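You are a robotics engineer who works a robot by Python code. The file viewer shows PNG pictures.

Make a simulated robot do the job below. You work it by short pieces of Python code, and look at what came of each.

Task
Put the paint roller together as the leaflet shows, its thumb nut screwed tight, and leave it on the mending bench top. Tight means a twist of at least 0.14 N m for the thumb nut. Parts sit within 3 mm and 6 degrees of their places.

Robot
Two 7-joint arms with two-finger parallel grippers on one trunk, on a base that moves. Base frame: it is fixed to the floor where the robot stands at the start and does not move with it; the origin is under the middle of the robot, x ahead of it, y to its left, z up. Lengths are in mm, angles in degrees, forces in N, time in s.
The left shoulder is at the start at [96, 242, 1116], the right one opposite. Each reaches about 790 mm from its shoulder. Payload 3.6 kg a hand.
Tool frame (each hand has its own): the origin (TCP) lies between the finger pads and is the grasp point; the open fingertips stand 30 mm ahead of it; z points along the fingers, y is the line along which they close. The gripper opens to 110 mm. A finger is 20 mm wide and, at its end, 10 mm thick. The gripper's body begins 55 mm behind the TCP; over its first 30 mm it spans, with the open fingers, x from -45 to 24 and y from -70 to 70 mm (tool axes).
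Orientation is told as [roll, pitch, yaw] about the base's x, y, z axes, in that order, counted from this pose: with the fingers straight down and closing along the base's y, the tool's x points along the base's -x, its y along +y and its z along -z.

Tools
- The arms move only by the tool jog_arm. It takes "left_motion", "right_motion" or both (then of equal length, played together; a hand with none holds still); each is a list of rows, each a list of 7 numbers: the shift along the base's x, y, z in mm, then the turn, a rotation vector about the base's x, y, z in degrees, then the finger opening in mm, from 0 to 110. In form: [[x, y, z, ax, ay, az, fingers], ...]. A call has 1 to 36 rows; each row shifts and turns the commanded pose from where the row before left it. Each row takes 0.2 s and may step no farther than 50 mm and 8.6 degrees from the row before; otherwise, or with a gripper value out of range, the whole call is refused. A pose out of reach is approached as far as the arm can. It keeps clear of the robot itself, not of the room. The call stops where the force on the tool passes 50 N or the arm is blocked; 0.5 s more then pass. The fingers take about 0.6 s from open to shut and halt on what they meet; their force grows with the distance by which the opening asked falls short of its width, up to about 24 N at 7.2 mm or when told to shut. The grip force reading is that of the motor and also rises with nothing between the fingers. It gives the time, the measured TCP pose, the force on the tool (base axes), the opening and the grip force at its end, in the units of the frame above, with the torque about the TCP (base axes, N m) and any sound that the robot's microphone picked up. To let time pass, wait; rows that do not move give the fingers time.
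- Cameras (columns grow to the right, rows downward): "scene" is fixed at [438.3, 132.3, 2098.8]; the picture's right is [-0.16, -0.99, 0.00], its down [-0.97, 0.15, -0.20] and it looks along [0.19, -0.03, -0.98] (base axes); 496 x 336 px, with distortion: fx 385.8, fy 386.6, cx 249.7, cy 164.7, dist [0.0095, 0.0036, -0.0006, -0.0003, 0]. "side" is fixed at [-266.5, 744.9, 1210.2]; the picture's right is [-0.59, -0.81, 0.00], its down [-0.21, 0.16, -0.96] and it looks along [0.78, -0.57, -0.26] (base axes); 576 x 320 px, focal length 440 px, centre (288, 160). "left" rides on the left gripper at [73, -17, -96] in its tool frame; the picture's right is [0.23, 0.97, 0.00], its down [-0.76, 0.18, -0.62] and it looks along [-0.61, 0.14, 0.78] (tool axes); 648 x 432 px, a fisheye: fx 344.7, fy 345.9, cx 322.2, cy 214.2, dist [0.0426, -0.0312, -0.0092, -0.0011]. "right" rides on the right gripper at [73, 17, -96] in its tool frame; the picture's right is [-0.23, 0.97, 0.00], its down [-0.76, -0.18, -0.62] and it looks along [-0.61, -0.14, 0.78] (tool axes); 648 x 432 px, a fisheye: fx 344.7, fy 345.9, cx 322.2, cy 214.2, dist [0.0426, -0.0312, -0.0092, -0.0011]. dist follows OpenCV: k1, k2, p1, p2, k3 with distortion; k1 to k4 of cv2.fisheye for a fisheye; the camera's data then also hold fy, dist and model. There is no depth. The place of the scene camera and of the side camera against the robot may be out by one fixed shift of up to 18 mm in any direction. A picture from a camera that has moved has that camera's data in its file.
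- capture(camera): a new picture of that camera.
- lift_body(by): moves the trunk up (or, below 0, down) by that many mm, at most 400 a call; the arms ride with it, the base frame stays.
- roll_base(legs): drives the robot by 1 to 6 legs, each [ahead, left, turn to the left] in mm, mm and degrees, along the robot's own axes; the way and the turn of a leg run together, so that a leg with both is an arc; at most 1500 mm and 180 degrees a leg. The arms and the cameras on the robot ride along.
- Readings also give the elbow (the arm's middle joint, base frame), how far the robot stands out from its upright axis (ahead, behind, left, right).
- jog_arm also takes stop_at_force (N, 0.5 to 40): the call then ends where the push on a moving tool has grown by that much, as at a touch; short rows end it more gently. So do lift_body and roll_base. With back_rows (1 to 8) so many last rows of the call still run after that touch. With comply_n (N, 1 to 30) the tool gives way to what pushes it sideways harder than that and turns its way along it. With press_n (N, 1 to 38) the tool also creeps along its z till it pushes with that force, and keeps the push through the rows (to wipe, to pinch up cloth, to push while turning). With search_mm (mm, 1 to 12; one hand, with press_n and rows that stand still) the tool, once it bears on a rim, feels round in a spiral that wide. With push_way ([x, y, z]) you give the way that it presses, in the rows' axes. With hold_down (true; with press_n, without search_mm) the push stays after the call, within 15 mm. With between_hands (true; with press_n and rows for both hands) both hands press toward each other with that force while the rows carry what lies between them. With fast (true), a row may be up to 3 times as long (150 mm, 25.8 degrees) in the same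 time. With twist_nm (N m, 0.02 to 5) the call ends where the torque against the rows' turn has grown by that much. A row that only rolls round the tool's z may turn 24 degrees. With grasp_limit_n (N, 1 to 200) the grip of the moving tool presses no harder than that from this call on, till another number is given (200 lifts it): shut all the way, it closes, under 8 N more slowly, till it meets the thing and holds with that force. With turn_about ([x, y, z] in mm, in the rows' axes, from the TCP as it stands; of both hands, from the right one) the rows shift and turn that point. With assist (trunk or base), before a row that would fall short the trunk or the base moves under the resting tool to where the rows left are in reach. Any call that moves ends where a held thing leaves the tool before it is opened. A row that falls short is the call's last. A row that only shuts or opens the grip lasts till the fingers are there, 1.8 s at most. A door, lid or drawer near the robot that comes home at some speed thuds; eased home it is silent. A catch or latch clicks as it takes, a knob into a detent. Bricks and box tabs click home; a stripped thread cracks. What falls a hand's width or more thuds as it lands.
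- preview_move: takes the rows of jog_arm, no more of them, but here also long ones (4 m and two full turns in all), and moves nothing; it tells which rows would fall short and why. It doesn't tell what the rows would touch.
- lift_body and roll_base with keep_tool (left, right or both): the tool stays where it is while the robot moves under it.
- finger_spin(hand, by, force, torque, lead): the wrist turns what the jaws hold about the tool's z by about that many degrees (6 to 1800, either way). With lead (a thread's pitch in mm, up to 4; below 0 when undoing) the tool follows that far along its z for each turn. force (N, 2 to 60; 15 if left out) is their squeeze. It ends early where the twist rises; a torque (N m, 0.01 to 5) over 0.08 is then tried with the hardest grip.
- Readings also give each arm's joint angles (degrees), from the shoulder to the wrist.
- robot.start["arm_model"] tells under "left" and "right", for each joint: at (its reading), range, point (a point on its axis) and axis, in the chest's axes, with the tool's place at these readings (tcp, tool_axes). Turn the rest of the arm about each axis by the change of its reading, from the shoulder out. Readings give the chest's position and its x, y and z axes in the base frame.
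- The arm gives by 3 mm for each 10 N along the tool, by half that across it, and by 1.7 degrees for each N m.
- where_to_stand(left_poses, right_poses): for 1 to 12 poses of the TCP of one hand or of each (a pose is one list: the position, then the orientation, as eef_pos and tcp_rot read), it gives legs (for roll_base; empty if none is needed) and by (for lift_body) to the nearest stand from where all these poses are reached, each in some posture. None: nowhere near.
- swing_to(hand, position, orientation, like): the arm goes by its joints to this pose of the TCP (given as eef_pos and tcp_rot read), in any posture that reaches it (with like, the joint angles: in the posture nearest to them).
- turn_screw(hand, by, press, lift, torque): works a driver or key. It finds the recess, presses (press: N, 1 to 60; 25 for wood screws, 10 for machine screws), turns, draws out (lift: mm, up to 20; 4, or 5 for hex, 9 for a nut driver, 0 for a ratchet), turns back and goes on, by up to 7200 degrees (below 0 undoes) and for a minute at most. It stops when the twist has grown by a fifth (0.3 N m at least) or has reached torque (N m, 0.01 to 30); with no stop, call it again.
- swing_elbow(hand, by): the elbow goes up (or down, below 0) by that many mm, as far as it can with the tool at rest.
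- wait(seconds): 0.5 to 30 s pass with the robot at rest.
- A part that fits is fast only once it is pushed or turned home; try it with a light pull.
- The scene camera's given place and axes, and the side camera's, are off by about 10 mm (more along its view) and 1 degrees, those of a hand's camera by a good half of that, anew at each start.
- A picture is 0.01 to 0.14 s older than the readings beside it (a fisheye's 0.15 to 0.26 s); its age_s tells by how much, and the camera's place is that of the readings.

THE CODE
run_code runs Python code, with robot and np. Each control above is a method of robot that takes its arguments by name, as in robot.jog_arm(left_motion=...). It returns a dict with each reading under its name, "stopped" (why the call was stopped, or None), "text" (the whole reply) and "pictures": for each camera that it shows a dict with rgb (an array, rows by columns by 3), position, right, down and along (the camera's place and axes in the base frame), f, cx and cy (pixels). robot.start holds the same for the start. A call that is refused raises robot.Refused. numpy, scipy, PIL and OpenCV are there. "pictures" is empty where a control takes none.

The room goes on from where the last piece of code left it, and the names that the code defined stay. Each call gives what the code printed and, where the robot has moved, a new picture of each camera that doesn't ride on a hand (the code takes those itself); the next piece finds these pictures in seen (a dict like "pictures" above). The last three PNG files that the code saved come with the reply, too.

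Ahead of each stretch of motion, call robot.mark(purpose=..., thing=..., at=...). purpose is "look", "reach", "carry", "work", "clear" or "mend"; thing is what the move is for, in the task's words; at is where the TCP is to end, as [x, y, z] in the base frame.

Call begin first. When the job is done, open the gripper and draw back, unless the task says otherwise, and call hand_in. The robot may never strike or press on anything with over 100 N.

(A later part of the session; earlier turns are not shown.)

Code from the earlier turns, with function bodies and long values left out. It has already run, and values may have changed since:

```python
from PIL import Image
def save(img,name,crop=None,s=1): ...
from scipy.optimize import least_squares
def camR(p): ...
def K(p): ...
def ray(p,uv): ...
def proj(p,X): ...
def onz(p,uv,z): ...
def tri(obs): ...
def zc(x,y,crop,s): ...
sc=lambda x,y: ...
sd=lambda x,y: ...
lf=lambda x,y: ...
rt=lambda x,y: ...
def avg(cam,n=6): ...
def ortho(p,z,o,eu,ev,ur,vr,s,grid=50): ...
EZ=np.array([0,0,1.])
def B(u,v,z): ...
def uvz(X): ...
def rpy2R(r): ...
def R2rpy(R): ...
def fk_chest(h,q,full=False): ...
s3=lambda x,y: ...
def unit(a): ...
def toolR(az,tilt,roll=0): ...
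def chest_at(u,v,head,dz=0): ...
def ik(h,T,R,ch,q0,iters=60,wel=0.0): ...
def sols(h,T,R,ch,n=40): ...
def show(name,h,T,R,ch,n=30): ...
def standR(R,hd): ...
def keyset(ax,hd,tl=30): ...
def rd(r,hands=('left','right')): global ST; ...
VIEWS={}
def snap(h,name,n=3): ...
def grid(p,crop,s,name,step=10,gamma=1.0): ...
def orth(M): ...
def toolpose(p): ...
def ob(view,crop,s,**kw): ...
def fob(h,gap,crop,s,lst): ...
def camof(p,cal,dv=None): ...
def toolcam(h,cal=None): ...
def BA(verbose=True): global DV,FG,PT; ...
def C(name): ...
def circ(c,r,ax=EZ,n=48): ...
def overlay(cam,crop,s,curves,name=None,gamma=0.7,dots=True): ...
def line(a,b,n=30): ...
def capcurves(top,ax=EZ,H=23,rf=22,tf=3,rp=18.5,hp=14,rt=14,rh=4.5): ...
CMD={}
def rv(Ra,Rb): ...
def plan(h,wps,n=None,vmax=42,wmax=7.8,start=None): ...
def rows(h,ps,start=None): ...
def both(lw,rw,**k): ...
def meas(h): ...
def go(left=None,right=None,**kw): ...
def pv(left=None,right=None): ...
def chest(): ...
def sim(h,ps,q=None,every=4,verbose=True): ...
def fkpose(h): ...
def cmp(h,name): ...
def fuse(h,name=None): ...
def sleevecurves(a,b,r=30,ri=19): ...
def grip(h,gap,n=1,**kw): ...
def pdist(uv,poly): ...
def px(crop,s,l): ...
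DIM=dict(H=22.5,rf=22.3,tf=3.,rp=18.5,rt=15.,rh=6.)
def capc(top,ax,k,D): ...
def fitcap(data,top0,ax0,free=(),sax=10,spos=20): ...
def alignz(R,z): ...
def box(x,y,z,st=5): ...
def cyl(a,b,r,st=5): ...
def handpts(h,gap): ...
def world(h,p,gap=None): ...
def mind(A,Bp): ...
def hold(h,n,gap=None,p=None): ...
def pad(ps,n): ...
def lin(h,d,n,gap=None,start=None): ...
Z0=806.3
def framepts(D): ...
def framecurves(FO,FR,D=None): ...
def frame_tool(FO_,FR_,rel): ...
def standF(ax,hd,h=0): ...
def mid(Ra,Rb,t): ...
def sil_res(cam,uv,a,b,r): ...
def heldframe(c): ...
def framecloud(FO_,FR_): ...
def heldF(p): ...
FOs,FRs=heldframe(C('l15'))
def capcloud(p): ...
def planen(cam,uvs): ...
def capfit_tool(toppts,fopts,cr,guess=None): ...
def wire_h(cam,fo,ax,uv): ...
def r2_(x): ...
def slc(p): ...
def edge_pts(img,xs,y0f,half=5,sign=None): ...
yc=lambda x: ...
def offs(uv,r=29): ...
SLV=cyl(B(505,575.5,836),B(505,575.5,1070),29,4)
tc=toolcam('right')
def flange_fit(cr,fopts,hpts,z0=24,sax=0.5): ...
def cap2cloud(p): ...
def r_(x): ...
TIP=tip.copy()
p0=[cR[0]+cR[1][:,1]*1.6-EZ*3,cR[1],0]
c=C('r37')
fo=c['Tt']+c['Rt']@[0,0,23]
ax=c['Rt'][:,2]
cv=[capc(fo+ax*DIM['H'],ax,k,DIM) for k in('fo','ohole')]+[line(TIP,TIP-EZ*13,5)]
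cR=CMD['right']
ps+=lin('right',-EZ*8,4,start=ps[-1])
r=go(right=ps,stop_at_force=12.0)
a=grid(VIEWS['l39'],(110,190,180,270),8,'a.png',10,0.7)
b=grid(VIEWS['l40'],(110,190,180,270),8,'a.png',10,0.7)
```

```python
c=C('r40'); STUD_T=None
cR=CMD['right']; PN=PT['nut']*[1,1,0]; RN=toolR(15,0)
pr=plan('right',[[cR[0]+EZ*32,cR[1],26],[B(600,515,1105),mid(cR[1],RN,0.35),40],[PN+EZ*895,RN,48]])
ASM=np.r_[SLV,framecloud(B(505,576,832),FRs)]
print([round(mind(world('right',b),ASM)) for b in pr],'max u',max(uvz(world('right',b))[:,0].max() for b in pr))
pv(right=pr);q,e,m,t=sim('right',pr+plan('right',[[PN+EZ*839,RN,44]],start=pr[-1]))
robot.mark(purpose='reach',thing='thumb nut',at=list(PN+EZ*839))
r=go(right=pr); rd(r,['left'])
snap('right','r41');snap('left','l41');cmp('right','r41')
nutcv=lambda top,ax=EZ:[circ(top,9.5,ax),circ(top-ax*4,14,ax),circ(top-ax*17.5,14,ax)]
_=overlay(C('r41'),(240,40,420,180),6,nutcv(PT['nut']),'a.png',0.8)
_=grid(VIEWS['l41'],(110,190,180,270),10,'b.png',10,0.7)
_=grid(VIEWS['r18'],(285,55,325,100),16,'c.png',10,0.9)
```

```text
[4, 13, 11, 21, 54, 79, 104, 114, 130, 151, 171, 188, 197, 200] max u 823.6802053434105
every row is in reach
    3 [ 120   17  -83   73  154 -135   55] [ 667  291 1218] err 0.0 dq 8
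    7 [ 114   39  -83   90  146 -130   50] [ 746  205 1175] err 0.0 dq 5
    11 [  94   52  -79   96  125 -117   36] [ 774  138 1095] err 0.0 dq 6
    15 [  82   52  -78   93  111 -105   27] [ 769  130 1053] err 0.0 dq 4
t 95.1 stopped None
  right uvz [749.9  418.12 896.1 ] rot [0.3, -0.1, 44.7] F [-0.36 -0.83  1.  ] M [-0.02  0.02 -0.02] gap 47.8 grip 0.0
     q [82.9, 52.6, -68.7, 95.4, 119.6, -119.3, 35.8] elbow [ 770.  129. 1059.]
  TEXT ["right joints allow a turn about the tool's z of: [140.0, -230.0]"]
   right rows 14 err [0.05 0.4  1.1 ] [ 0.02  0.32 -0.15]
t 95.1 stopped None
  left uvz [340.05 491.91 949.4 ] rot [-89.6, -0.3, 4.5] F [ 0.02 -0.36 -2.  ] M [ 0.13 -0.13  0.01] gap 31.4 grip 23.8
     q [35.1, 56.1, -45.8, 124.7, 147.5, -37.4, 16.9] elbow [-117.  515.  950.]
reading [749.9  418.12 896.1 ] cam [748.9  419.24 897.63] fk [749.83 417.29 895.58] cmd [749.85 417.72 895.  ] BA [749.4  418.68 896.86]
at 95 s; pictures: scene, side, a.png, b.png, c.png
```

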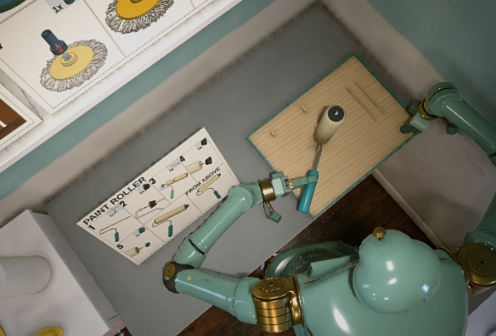

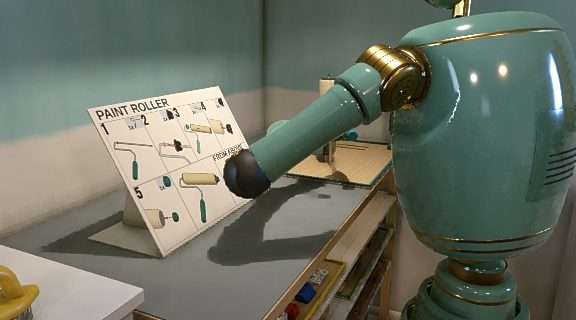

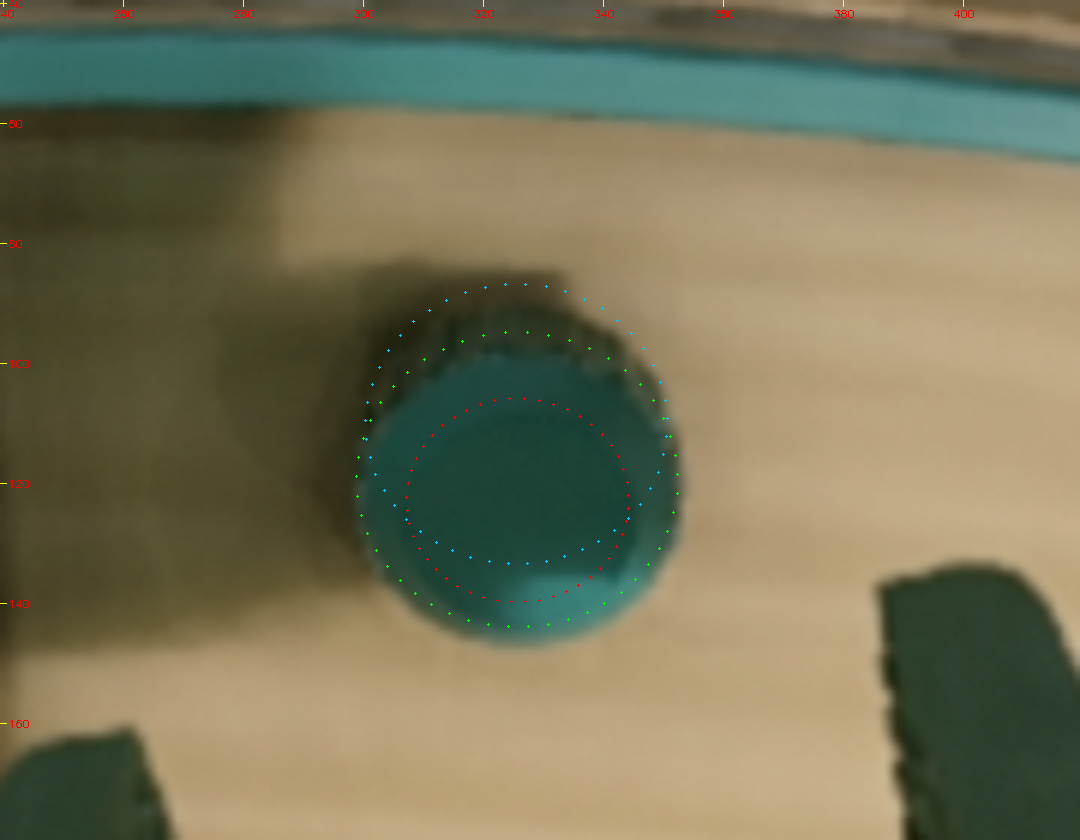

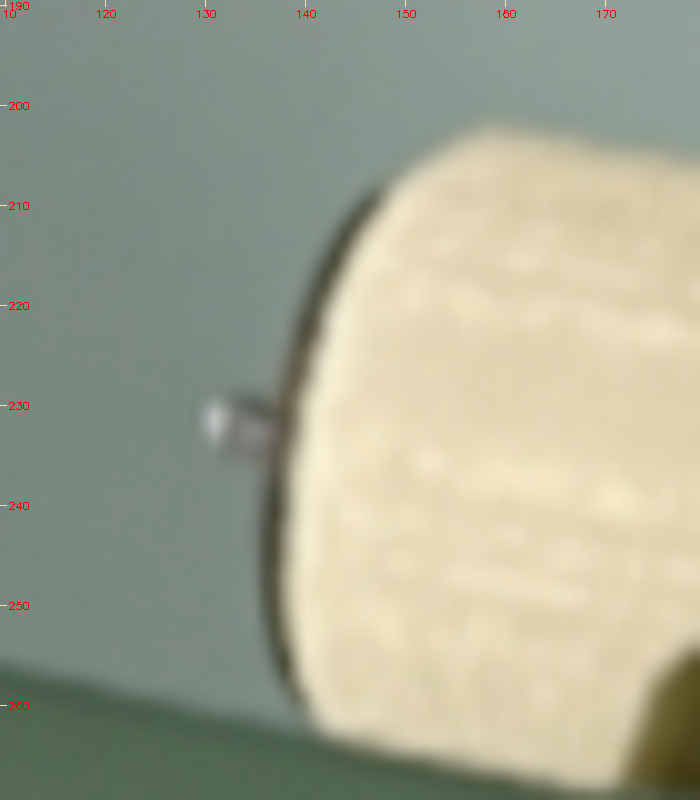

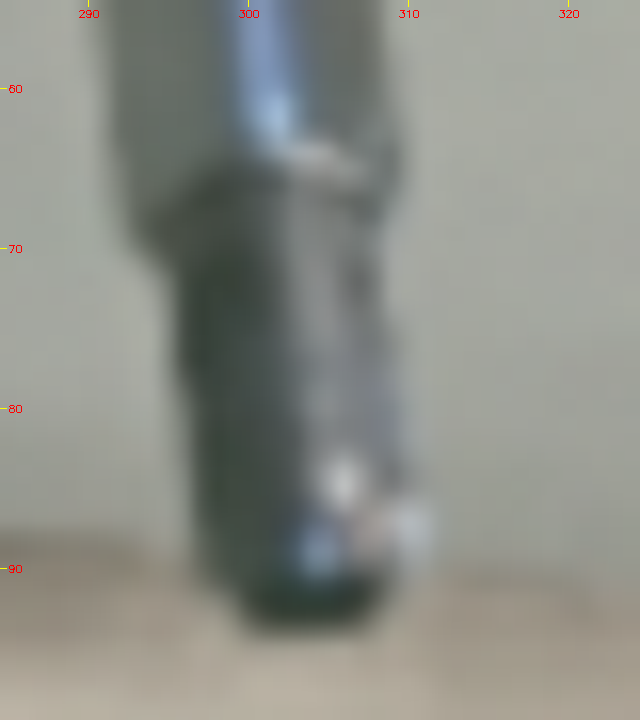

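```python
nd=[(C('r41'),'sh',px((240,40),6,[(358,490),(385,575),(450,632),(520,648),(600,628),(660,570),(684,490),(520,352),(440,375),(600,372)])),
(C('r41'),'bo',px((240,40),6,[(520,303),(450,318),(590,318)])),
(C('r15'),'sh',px((50,0),4,[(78,430),(110,394),(170,381),(240,390),(279,425)])),
(C('r15'),'bo',px((50,0),4,[(120,318),(160,299),(200,296),(245,308)])),
(C('r15'),'to',px((50,0),4,[(110,465),(140,436),(180,429),(225,438),(250,465),(220,496),(175,504),(135,494)])),
(C('r2'),'sh',px((0,0),6,[(455,110),(520,135),(555,235),(530,330),(455,371)])),
(C('r2'),'bo',px((0,0),6,[(520,88),(580,115),(617,200),(595,285)])),
(C('r2'),'to',px((0,0),6,[(425,160),(480,190),(498,255),(470,325),(425,343)]))]
def nc(x,k):
    h,r={'bo':(0,x[2]),'sh':(x[3],x[2]),'to':(x[4],x[5])}[k]; return circ(B(x[0],x[1],x[6]+h),r,EZ,72)
s=least_squares(lambda x:np.concatenate([pdist(uv,proj(c,nc(x,k))) for c,k,uv in nd]+[[(x[6]-Z0)*2]]),[750,419,14,13,17.5,9.5,Z0],loss='soft_l1');print(s.x,np.abs(s.fun).mean())
ND=dict(R=s.x[2],h2=s.x[3],H=s.x[4],r1=s.x[5])
c=C('r41');s1=least_squares(lambda y:np.concatenate([pdist(uv,proj(c,nc(np.r_[y,s.x[2:]],k))) for c,k,uv in nd[:2]]),s.x[:2]);print(s1.x)
PN=B(*s1.x,0)
fuse('right','r41')
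r=go(right=plan('right',[[PN+EZ*840,RN,42]],vmax=18))
snap('right','r42');cmp('right','r42')
def nutcv(bot,ax=EZ): return [circ(bot+ax*ND['H'],ND['r1'],ax),circ(bot+ax*ND['h2'],ND['R'],ax),circ(bot,ND['R'],ax)]
_=overlay(C('r42'),(240,80,420,240),6,nutcv(PN+EZ*Z0),'a.png',0.7)
```

```text
[749.31 418.53  14.05  13.28  17.24   9.67 807.44] 0.8287202443175029
[749.42 419.31]
t 96.8 stopped None
  right uvz [748.11 416.61 838.1 ] rot [-0.3, -0.4, 44.7] F [-0.27 -0.88  0.6 ] M [0.01 0.03 0.03] gap 42.1 grip 0.0
     q [75.3, 51.4, -68.0, 94.0, 109.5, -111.1, 30.5] elbow [ 764.  127. 1032.]
  TEXT ["right joints allow a turn about the tool's z of: [140.0, -210.0]"]
   right rows 6 err [-1.31 -2.7  -1.9 ] [ 0.46 -0.19 -0.15]
reading [748.11 416.61 838.1 ] cam [747.62 418.64 839.8 ] fk [747.68 417.96 838.71] cmd [749.42 419.31 840.  ] BA [747.86 417.63 838.95]
at 97 s; pictures: scene, side, a.png
```

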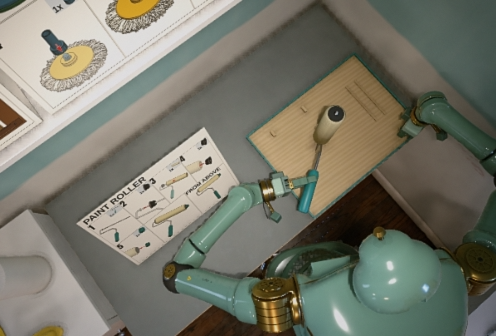

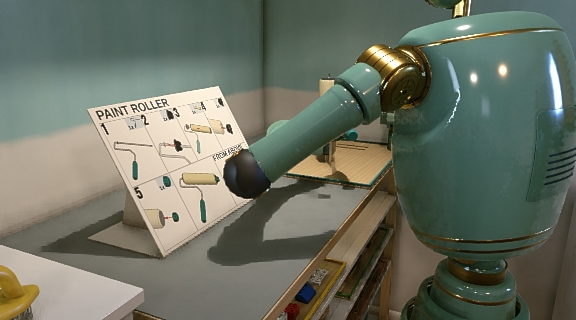

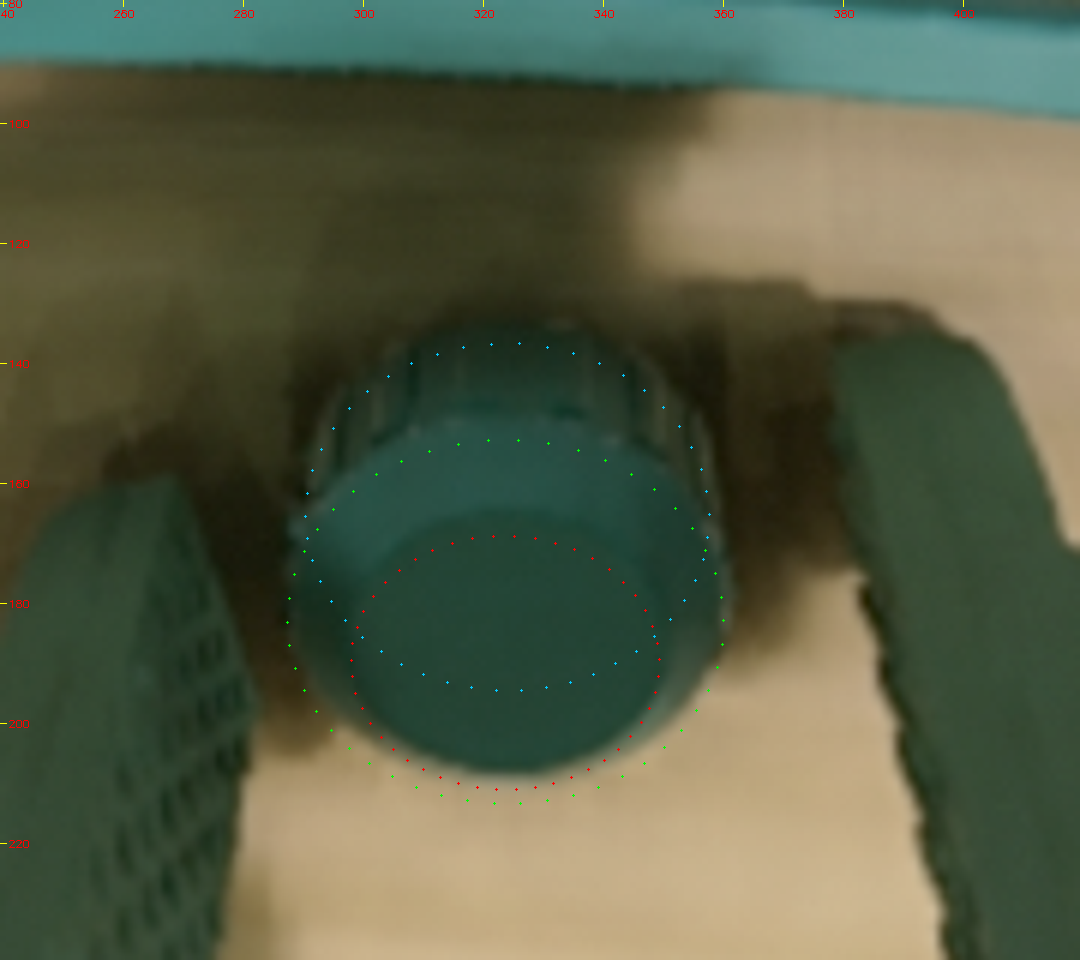

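```python
cr=((240,80),6)
def nut_fit(data,zprior=None,cam=None):
    def cv_(x,k):
        h,r={'bo':(0,ND['R']),'sh':(ND['h2'],ND['R']),'to':(ND['H'],ND['r1'])}[k]; return circ(np.array([x[0],x[1],x[2]-h]),r,EZ,72)
    f=lambda x:np.concatenate([pdist(uv,proj(tc,cv_(x,k))) for k,uv in data]+([[(x[2]-zprior[0])/zprior[1]]] if zprior else []))
    s=least_squares(f,[0,0,32]); return s.x,np.abs(s.fun).mean()
dn_=[('sh',px(*cr,[(286,600),(310,680),(360,735),(690,705),(732,600),(715,520),(650,452),(510,413),(420,430),(340,485)])),
('to',px(*cr,[(352,640),(400,545),(510,508),(620,548),(665,640),(620,735),(510,773),(410,745)])),
('bo',px(*cr,[(510,318),(420,338),(610,340)]))]
print(nut_fit(dn_),nut_fit(dn_,(32.3,0.3)))
x,_=nut_fit(dn_,(32.3,0.5))
_=overlay(dict(tc,rgb=VIEWS['r42']['rgb']),(240,80,420,240),6,nutcv(x,-EZ),'a.png',0.7)
```

```text
(array([ 1.23, -0.98, 31.36]), np.float64(0.2763994629409706)) (array([ 0.77, -1.08, 32.19]), np.float64(0.327087140767414))
at 97 s; pictures: a.png
```

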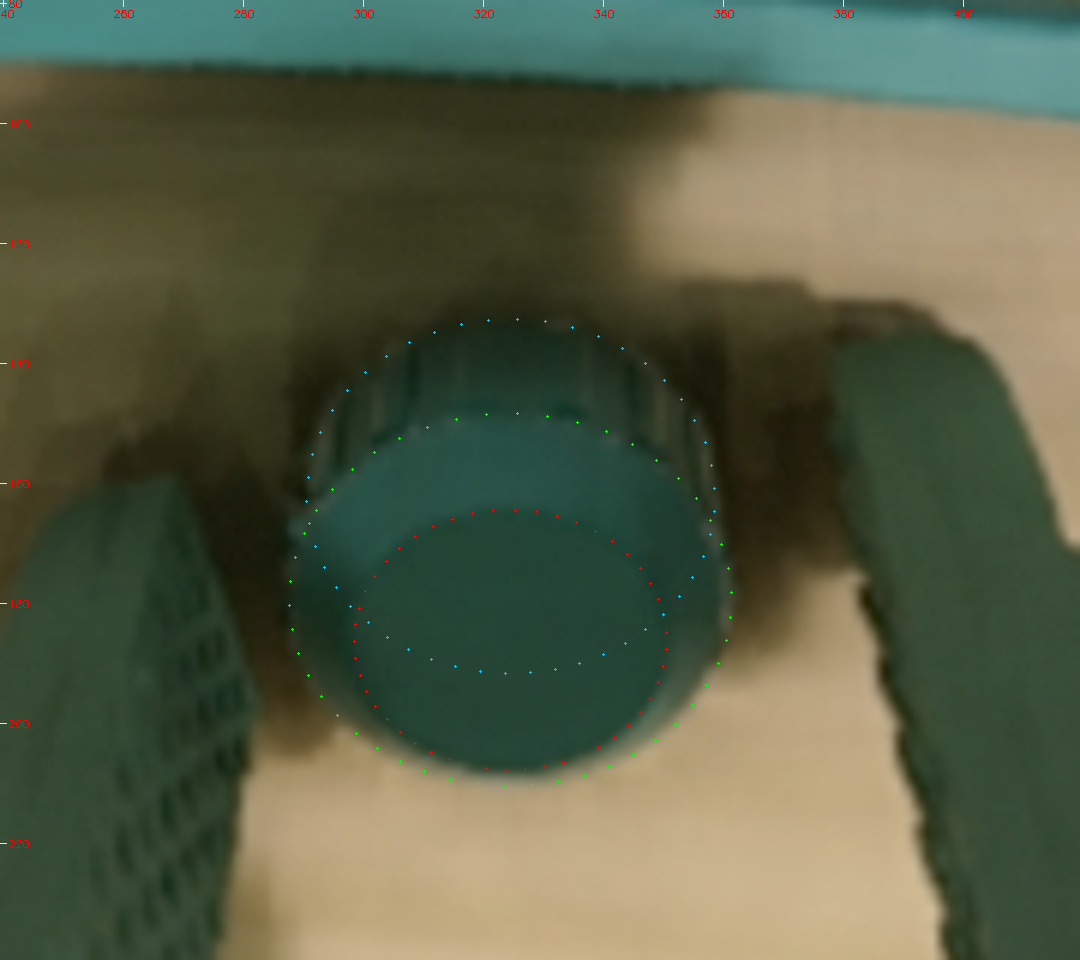

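```python
cR=CMD['right']; T=cR[0]+cR[1]@np.array([0.9,-1.05,-0.6])
r=go(right=[[T,cR[1],35],[T,cR[1],35]])
r=grip('right',0)
snap('right','r43');cmp('right','r43')
_=overlay(dict(tc,rgb=VIEWS['r43']['rgb']),(240,80,420,240),5,nutcv(np.array([0,0,32.6]),-EZ),'a.png',0.7)
fuse('right','r43'); cR=CMD['right']
RN2=toolR(28,0); T3=B(504.6,576.8,1083.8)+EZ*(32.6+26)
pr=plan('right',[[cR[0]+EZ*70,cR[1],0],[B(575,520,1120),mid(cR[1],RN2,0.8),0],[T3,RN2,0]])
def nutcloud(p): return cyl(p[0]+p[1]@[0,0,15],p[0]+p[1]@[0,0,32.6],14,4)
ASM2=np.r_[ASM,cyl(B(504.6,576.8,1070),B(504.6,576.8,1084),3,3)]
print([round(mind(np.r_[world('right',b,28),nutcloud(b)],ASM2)) for b in pr]); pv(right=pr)
```

```text
t 97.5 stopped None
  right uvz [750.66 417.23 838.9 ] rot [-0.3, -0.4, 44.7] F [-0.23  0.6   0.5 ] M [ 0.01 -0.04 -0.01] gap 35.1 grip 0.1
     q [75.3, 51.6, -67.9, 93.8, 109.6, -111.2, 30.2] elbow [ 769.  127. 1033.]
  TEXT ["right joints allow a turn about the tool's z of: [140.0, -210.0]"]
   right rows 2 err [-0.01 -1.48 -1.7 ] [ 0.46 -0.19 -0.15]
t 98.1 stopped None
  right uvz [750.94 417.53 838.6 ] rot [-0.3, -0.3, 44.7] F [-0.8   0.81  0.8 ] M [-0.02 -0.01  0.  ] gap 26.5 grip 23.8
     q [75.3, 51.5, -67.9, 93.7, 109.6, -111.2, 30.1] elbow [ 766.  126. 1031.]
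  TEXT ["right joints allow a turn about the tool's z of: [140.0, -210.0]"]
   right rows 1 err [ 0.27 -1.19 -2.  ] [ 0.37 -0.21 -0.15]
reading [750.94 417.53 838.6 ] cam [750.54 418.41 839.39] fk [749.93 417.15 838.87] cmd [750.67 418.71 840.6 ] BA [750.74 417.97 838.99]
[201, 201, 201, 196, 180, 157, 131, 112, 88, 58, 36, 24, 24, 25]
every row is in reach
at 98 s; pictures: scene, side, a.png
```

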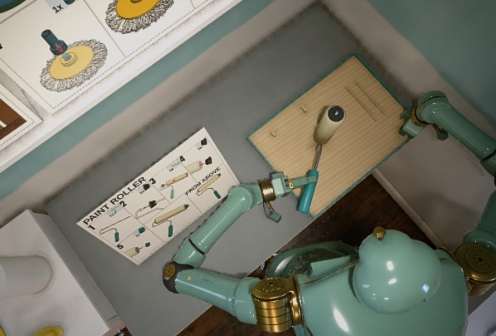

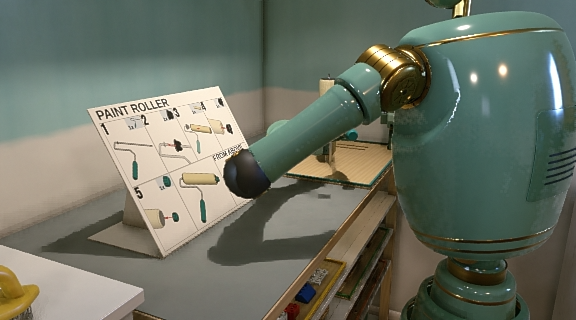

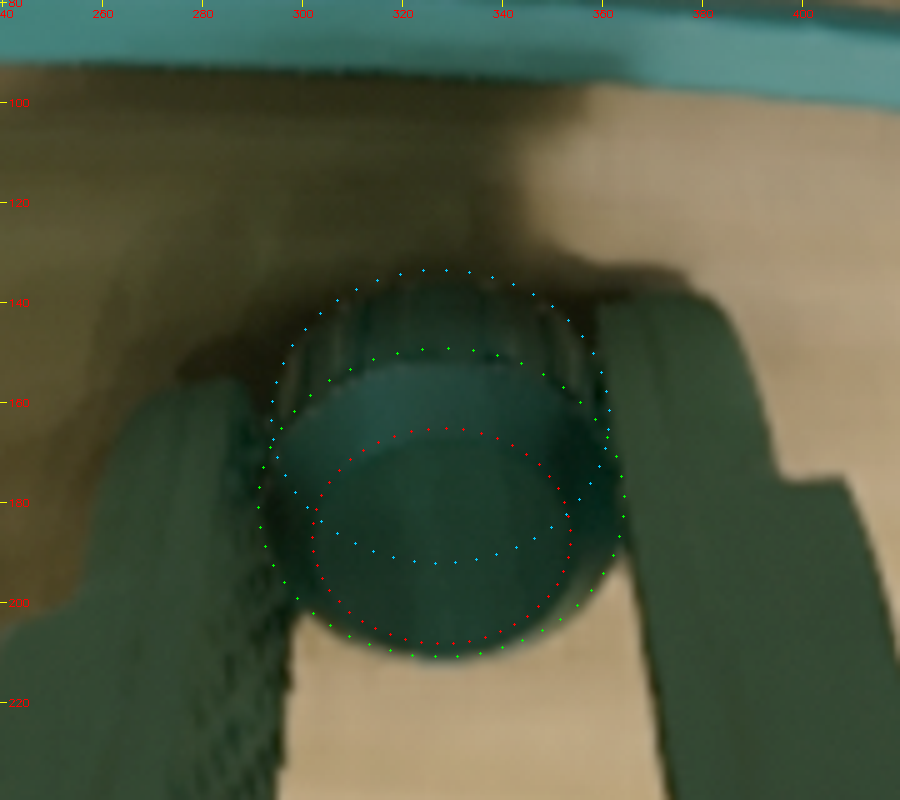

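```python
robot.mark(purpose='carry',thing='thumb nut',at=list(T3))
r=go(right=pr); rd(r,['left'])
snap('right','r44');snap('left','l44');cmp('right','r44')
c=C('r44'); bot=c['Tt']+c['Rt']@[-0.8,0,32.6]
cv=nutcv(bot,-c['Rt'][:,2])+[line(TIP+EZ*26,TIP-EZ*13,14),circ(TIP-EZ*12.6,22.7)]
_=overlay(c,(260,50,400,230),6,cv,'a.png',0.7);_=overlay(C('l44'),(70,190,170,270),11,cv,'b.png',0.6)
```

```text
t 101.3 stopped None
  right uvz [ 503.04  577.43 1143.6 ] rot [-0.1, 0.2, 58.1] F [ 0.21  0.57 -0.1 ] M [ 0.    0.01 -0.02] gap 26.5 grip 24.8
     q [124.0, 3.6, -82.5, 58.3, 158.3, -139.8, 54.1] elbow [ 608.  325. 1237.]
  TEXT ["right joints allow a turn about the tool's z of: [130.0, -240.0]"]
   right rows 14 err [-1.56  0.63  1.2 ] [-0.13 -0.18  0.25]
t 101.3 stopped None
  left uvz [340.   491.82 949.8 ] rot [-89.7, 0.0, 4.0] F [-0.28  0.51 -2.2 ] M [ 0.08 -0.15 -0.02] gap 31.4 grip 24.0
     q [35.7, 56.2, -45.8, 124.8, 147.8, -37.9, 17.5] elbow [-113.  517.  948.]
reading [ 503.04  577.43 1143.6 ] cam [ 502.76  577.12 1145.06] fk [ 502.84  575.72 1143.06] cmd [ 504.6  576.8 1142.4] BA [ 502.9   577.27 1144.33]
at 101 s; pictures: scene, side, a.png, b.png
```

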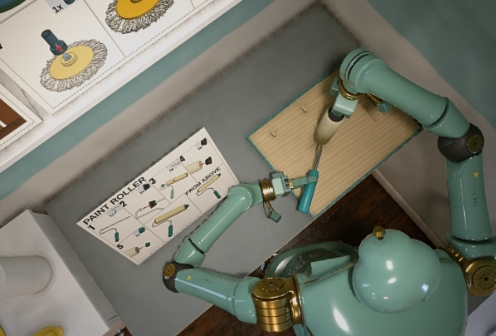

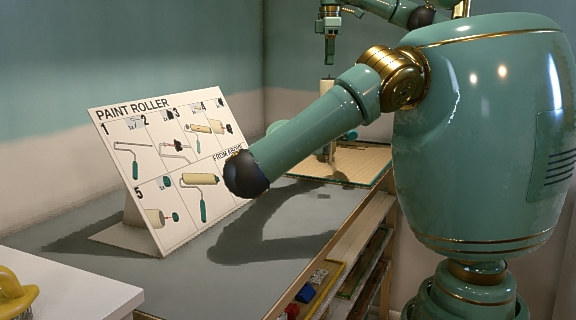

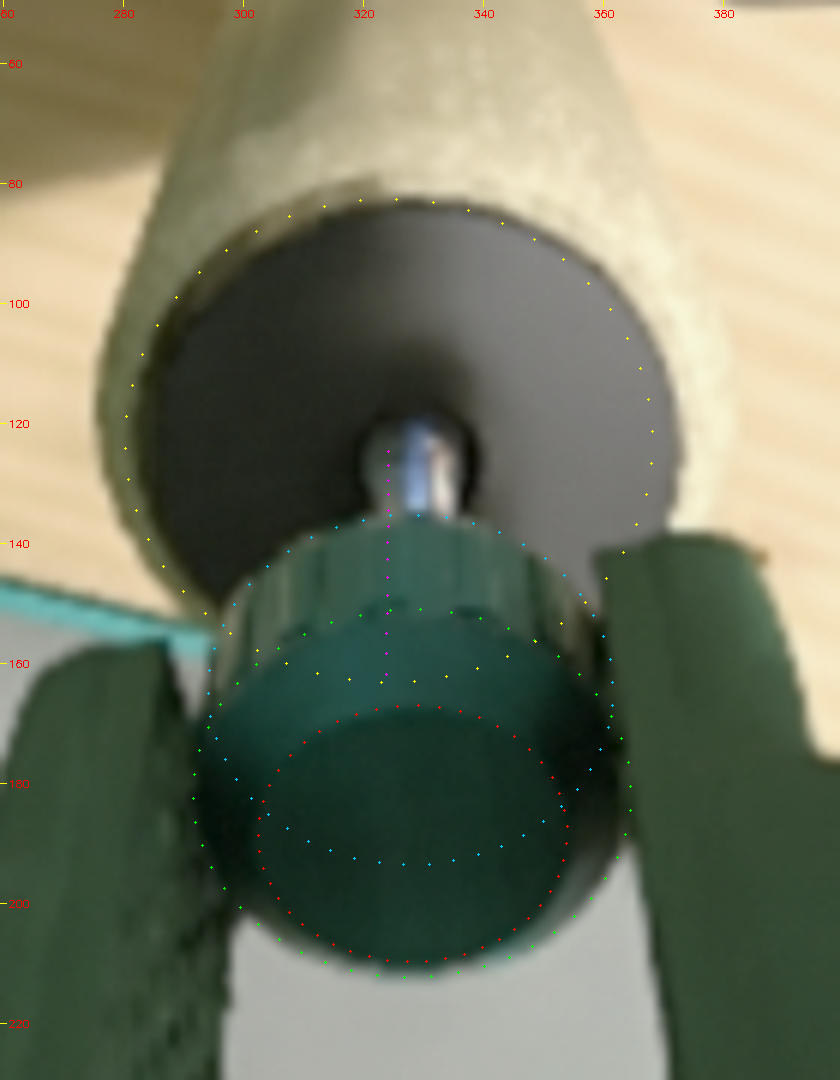

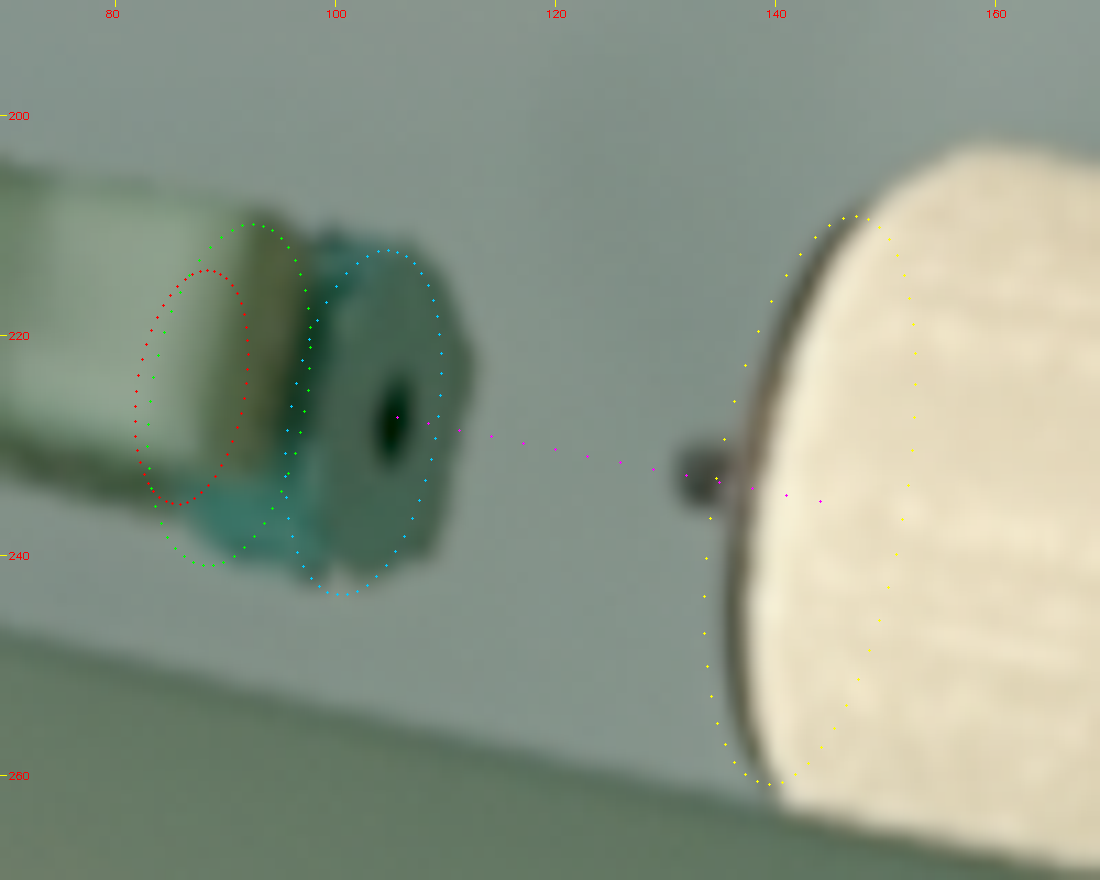

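```python
cR=CMD['right']
robot.mark(purpose='work',thing='thumb nut onto the stud',at=list(cR[0]-EZ*30))
r=go(right=plan('right',[[cR[0]+B(-0.8,-0.6,-20),cR[1],0]],vmax=9))
snap('right','r45');snap('left','l45');cmp('right','r45')
c=C('r45'); bot=c['Tt']+c['Rt']@[-0.8,0,32.6]
zf=c['Tt'][2]-1070.5
_=overlay(dict(tc,rgb=VIEWS['r45']['rgb']),(260,50,400,230),6,nutcv(np.array([-0.8,0,32.6]),-EZ)+[circ(np.array([-0.8,0,zf]),22.7)],'a.png',0.7)
_=overlay(C('l45'),(90,200,170,260),13,[line(TIP+EZ*26,TIP-EZ*13,14)],'b.png',0.6)
```

```text
t 102.2 stopped None
  right uvz [ 502.57  575.39 1124.3 ] rot [-0.1, 0.2, 58.1] F [ 0.11  0.4  -0.3 ] M [0.02 0.04 0.02] gap 26.5 grip 24.2
     q [121.5, 5.1, -82.0, 62.3, 154.8, -137.2, 54.2] elbow [ 616.  327. 1222.]
  TEXT ["right joints allow a turn about the tool's z of: [130.0, -250.0]"]
   right rows 2 err [-1.23 -0.81  1.9 ] [-0.13 -0.18  0.25]
reading [ 502.57  575.39 1124.3 ] cam [ 503.37  576.18 1125.12] fk [ 502.78  574.35 1123.53] cmd [ 503.8  576.2 1122.4] BA [ 502.97  575.79 1124.71]
at 102 s; pictures: scene, side, a.png, b.png
```

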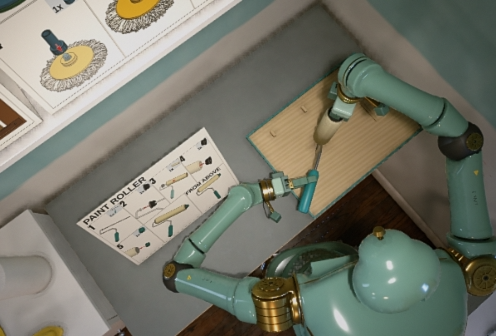

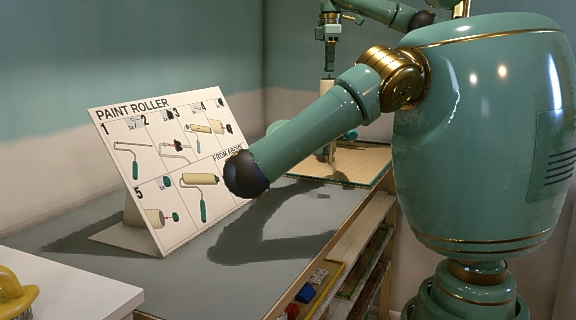

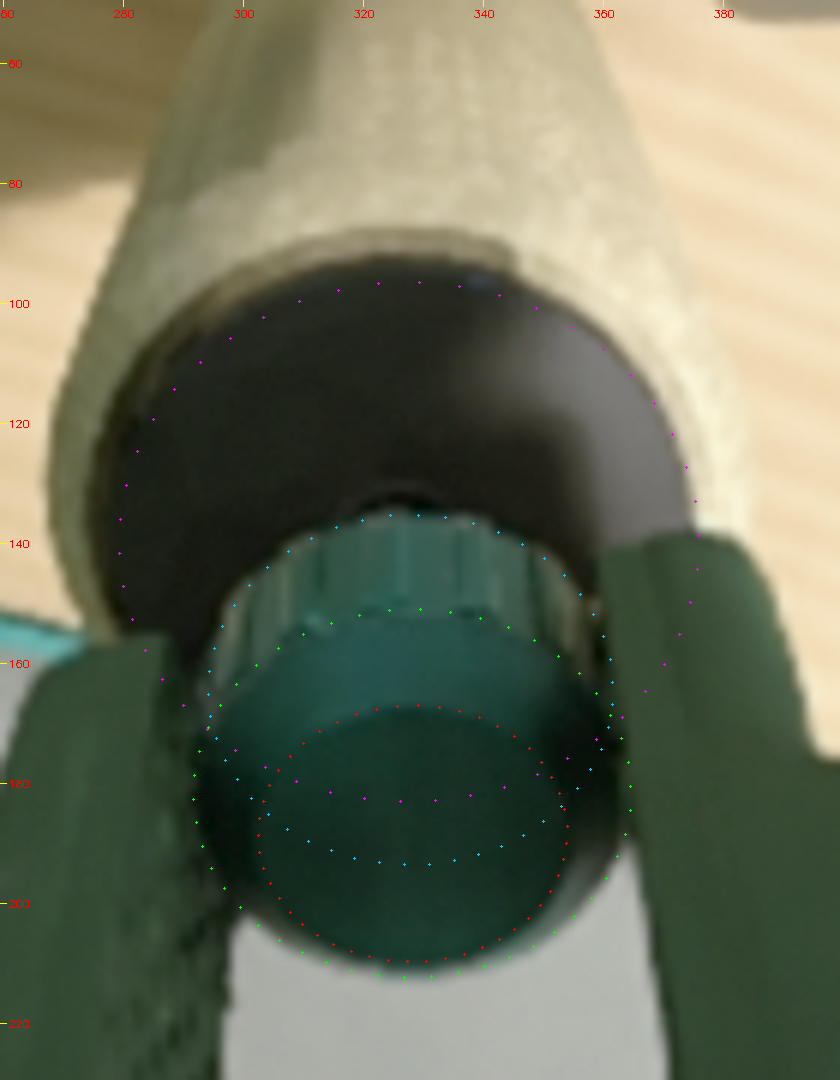

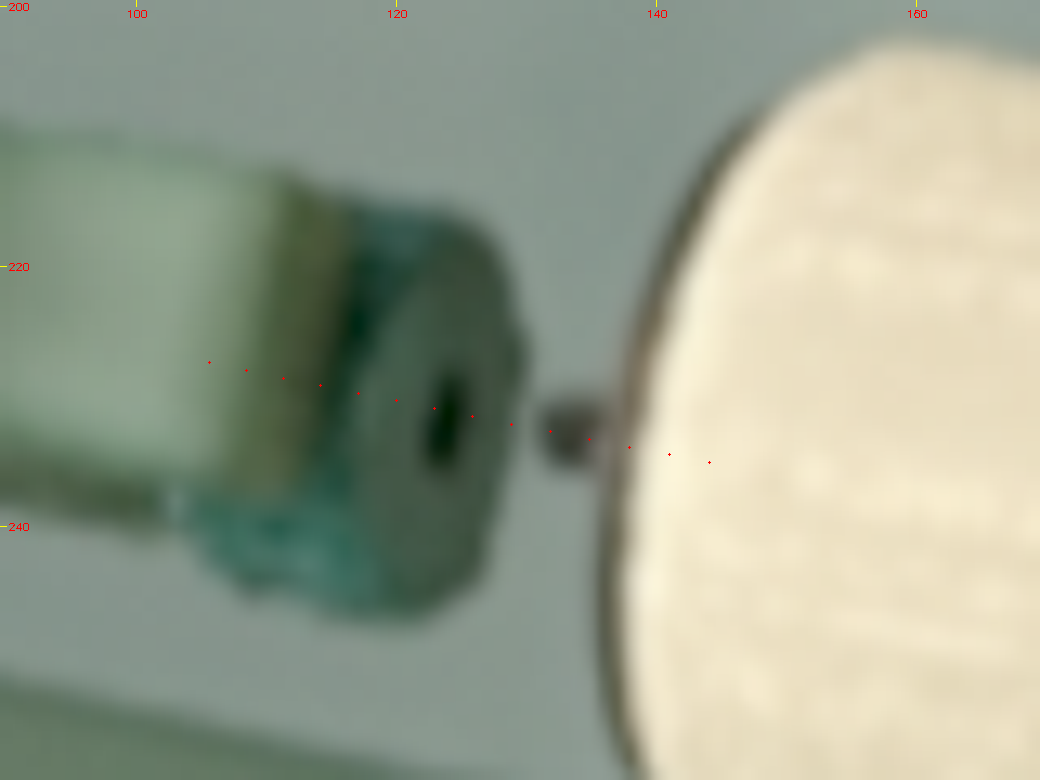

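```python
cR=CMD['right']; p0=[cR[0]+cR[1]@np.array([0.9,-0.8,2.5]),cR[1],0]
ps=[p0]+lin('right',-EZ*13.5,9,start=p0)
r=go(right=ps,stop_at_force=3.0); rd(r,['left'])
snap('right','r46');snap('left','l46');cmp('right','r46')
c=C('r46'); zf=c['Tt'][2]-1070.5; print('nut bottom z',c['Tt'][2]-32.6)
_=overlay(dict(tc,rgb=VIEWS['r46']['rgb']),(260,50,400,230),6,nutcv(np.array([-0.8,0,32.6]),-EZ)+[circ(np.array([-0.8,0,zf]),23.2)],'a.png',0.7)
_=overlay(C('l46'),(90,200,170,260),13,[line(TIP+EZ*26,TIP-EZ*13,14)],'b.png',0.6)
```

```text
t 105.0 stopped stopped in row 10 (right hand): the force on the tool changed by as much as was asked; the commanded pose now lies on the row's line, as far along as the tool got
  right uvz [ 505.01  575.03 1109.9 ] rot [0.0, 0.3, 58.3] F [-0.82 -1.03 -0.5 ] M [ 0.02 -0.01 -0.03] gap 26.5 grip 23.8
     q [119.7, 6.3, -81.7, 64.9, 152.4, -135.4, 53.9] elbow [ 622.  324. 1213.]
  TEXT ["right joints allow a turn about the tool's z of: [140.0, -250.0]", "stopped in row 10 (right hand): the force on the tool changed by as much as was asked; the commanded pose now lies on the row's line, as far along as the tool got"]
   right rows 10 err [ 0.08 -0.75  3.5 ] [-0.26 -0.14  0.45]
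t 105.0 stopped stopped in row 10 (right hand): the force on the tool changed by as much as was asked; the commanded pose now lies on the row's line, as far along as the tool got
  left uvz [340.14 491.86 950.  ] rot [-89.7, 0.1, 4.0] F [ 0.62  0.68 -0.6 ] M [ 0.08 -0.16 -0.02] gap 31.4 grip 23.9
     q [35.7, 56.2, -45.9, 124.8, 147.8, -37.8, 17.6] elbow [-113.  517.  948.]
reading [ 505.01  575.03 1109.9 ] cam [ 503.86  574.92 1110.3 ] fk [ 504.51  573.34 1109.76] cmd [ 505.01  575.03 1109.9 ] BA [ 504.44  574.97 1110.1 ]
nut bottom z 1077.4995667271119
at 105 s; pictures: scene, side, a.png, b.png
```

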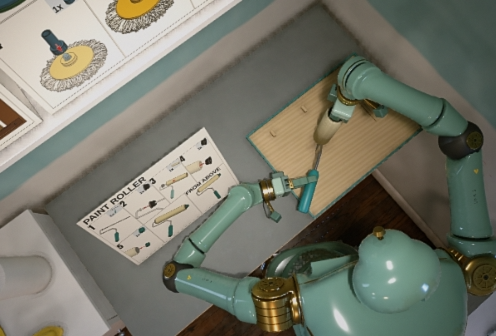

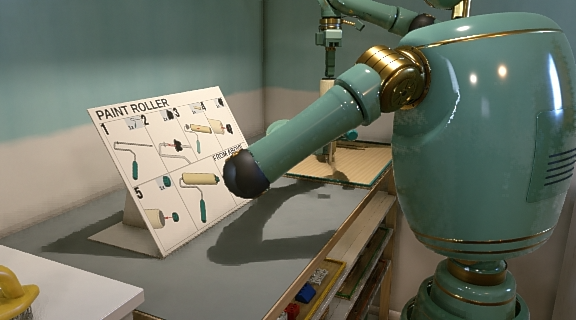

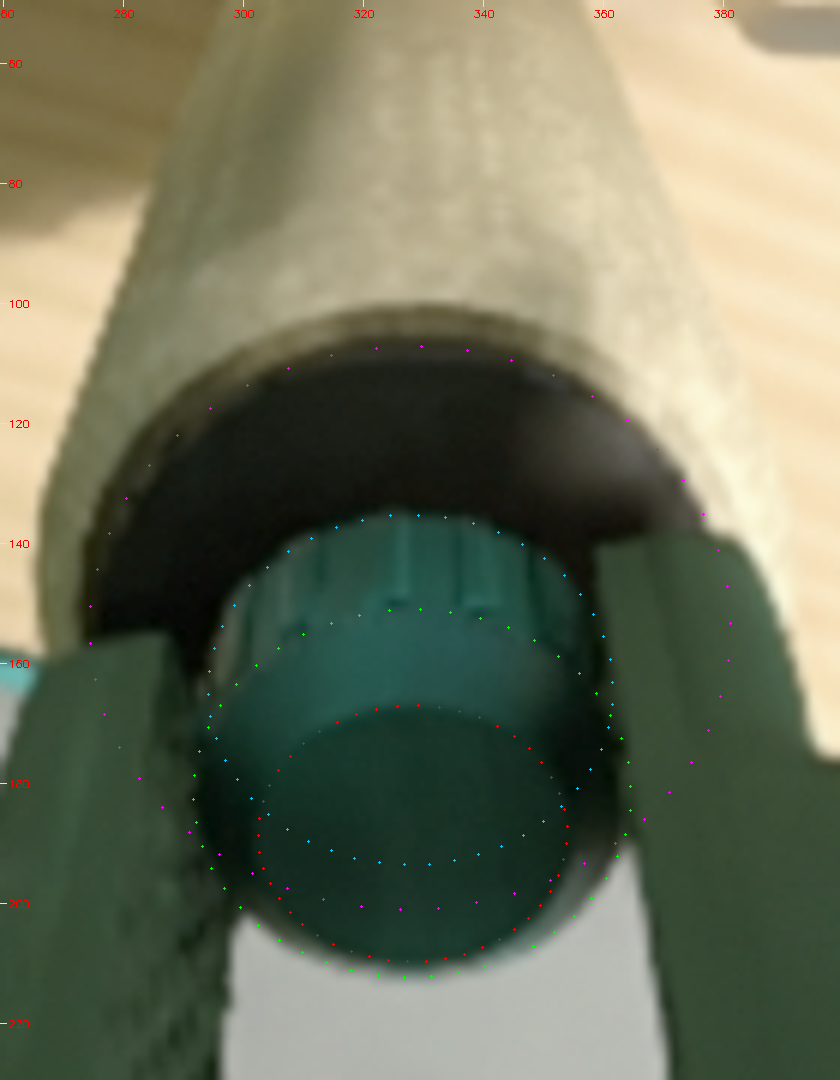

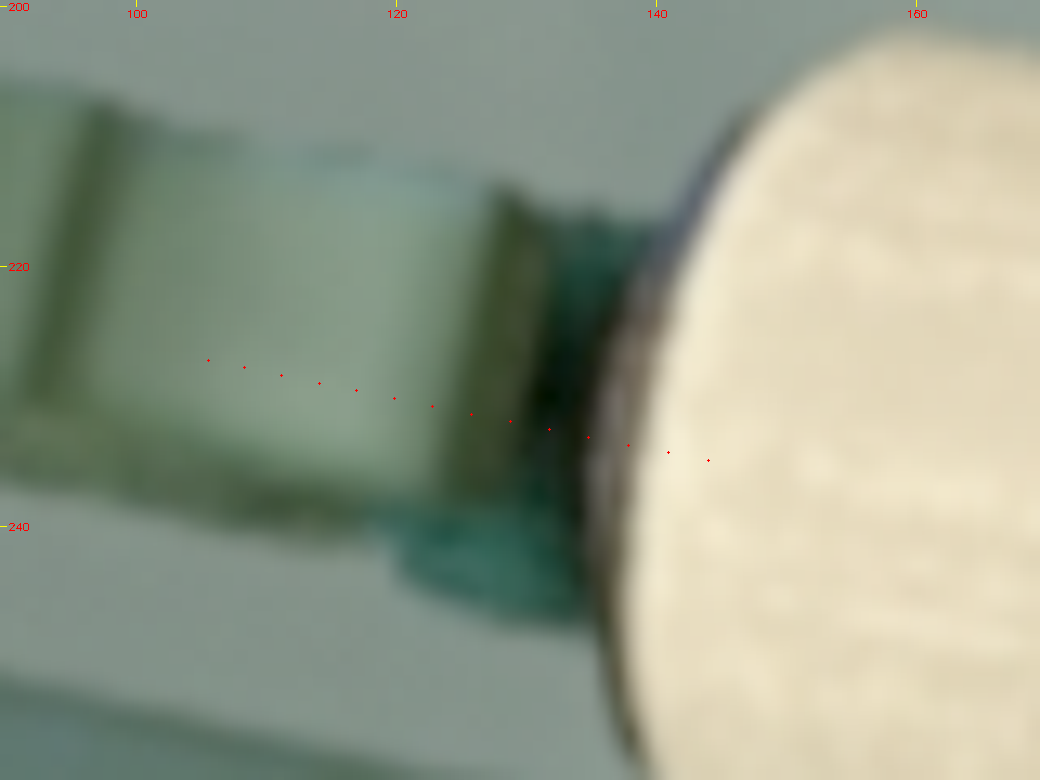

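```python
robot.mark(purpose='work',thing='thumb nut',at=list(CMD['right'][0]-EZ*6))
r=go(right=lin('right',-EZ*1.0,1))
r=robot.finger_spin(hand='right',by=720,force=15,torque=0.2,lead=1.25)
print([l for l in r['text'].split('\n') if not any(l.startswith(x) for x in ('time','left_','right_','trunk','robot x','stands','chest'))]); rd(r)
print({k:v for k,v in r.items() if k not in robot.start})
snap('right','r47');snap('left','l47');cmp('right','r47')
c=C('r47'); zf=c['Tt'][2]-1070.5
_=overlay(dict(tc,rgb=VIEWS['r47']['rgb']),(260,50,400,230),6,nutcv(np.array([0,0,32.6]),-EZ)+[circ(np.array([0,0,zf]),23.2)],'a.png',0.7)
_=overlay(C('l47'),(90,200,170,260),13,[line(TIP+EZ*26,TIP-EZ*13,14)],'b.png',0.6)
```

```text
t 105.3 stopped None
  right uvz [ 505.44  574.78 1109.9 ] rot [0.0, 0.2, 58.3] F [-2.43 -1.03  0.8 ] M [ 0.01  0.03 -0.02] gap 26.5 grip 24.1
     q [119.6, 6.4, -81.7, 64.9, 152.4, -135.4, 53.9] elbow [ 625.  326. 1215.]
  TEXT ["right joints allow a turn about the tool's z of: [140.0, -250.0]"]
   right rows 1 err [ 0.43 -0.25  1.  ] [0.09 0.05 0.  ]
['fingers rolled: 720.0', 'strokes: 6']
t 149.8 stopped None
  left uvz [339.05 491.56 950.5 ] rot [-89.6, 0.0, 4.1] F [-0.26  0.15 -1.4 ] M [ 0.04 -0.09 -0.01] gap 31.4 grip 24.3
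     q [35.5, 56.1, -45.9, 124.5, 147.9, -38.1, 17.3] elbow [-114.  519.  949.]
  right uvz [ 503.07  577.07 1108.3 ] rot [0.2, 0.8, 58.3] F [0.11 0.4  0.1 ] M [ 0.03 -0.06 -0.02] gap 41.9 grip 0.0
     q [123.6, 5.8, -89.8, 63.6, 154.2, -127.9, 46.8] elbow [ 619.  321. 1231.]
{'left_mean force': [-0.37, 0.25, -1.34], 'right_mean force': [0.19, 0.22, -0.45], 'fingers rolled': 720.0, 'strokes': 6}
reading [ 503.07  577.07 1108.3 ] cam [ 503.66  577.84 1107.83] fk [ 503.08  575.76 1107.7 ] cmd [ 505.01  575.03 1108.9 ] BA [ 503.36  577.46 1108.07]
at 150 s; pictures: scene, side, a.png, b.png
```

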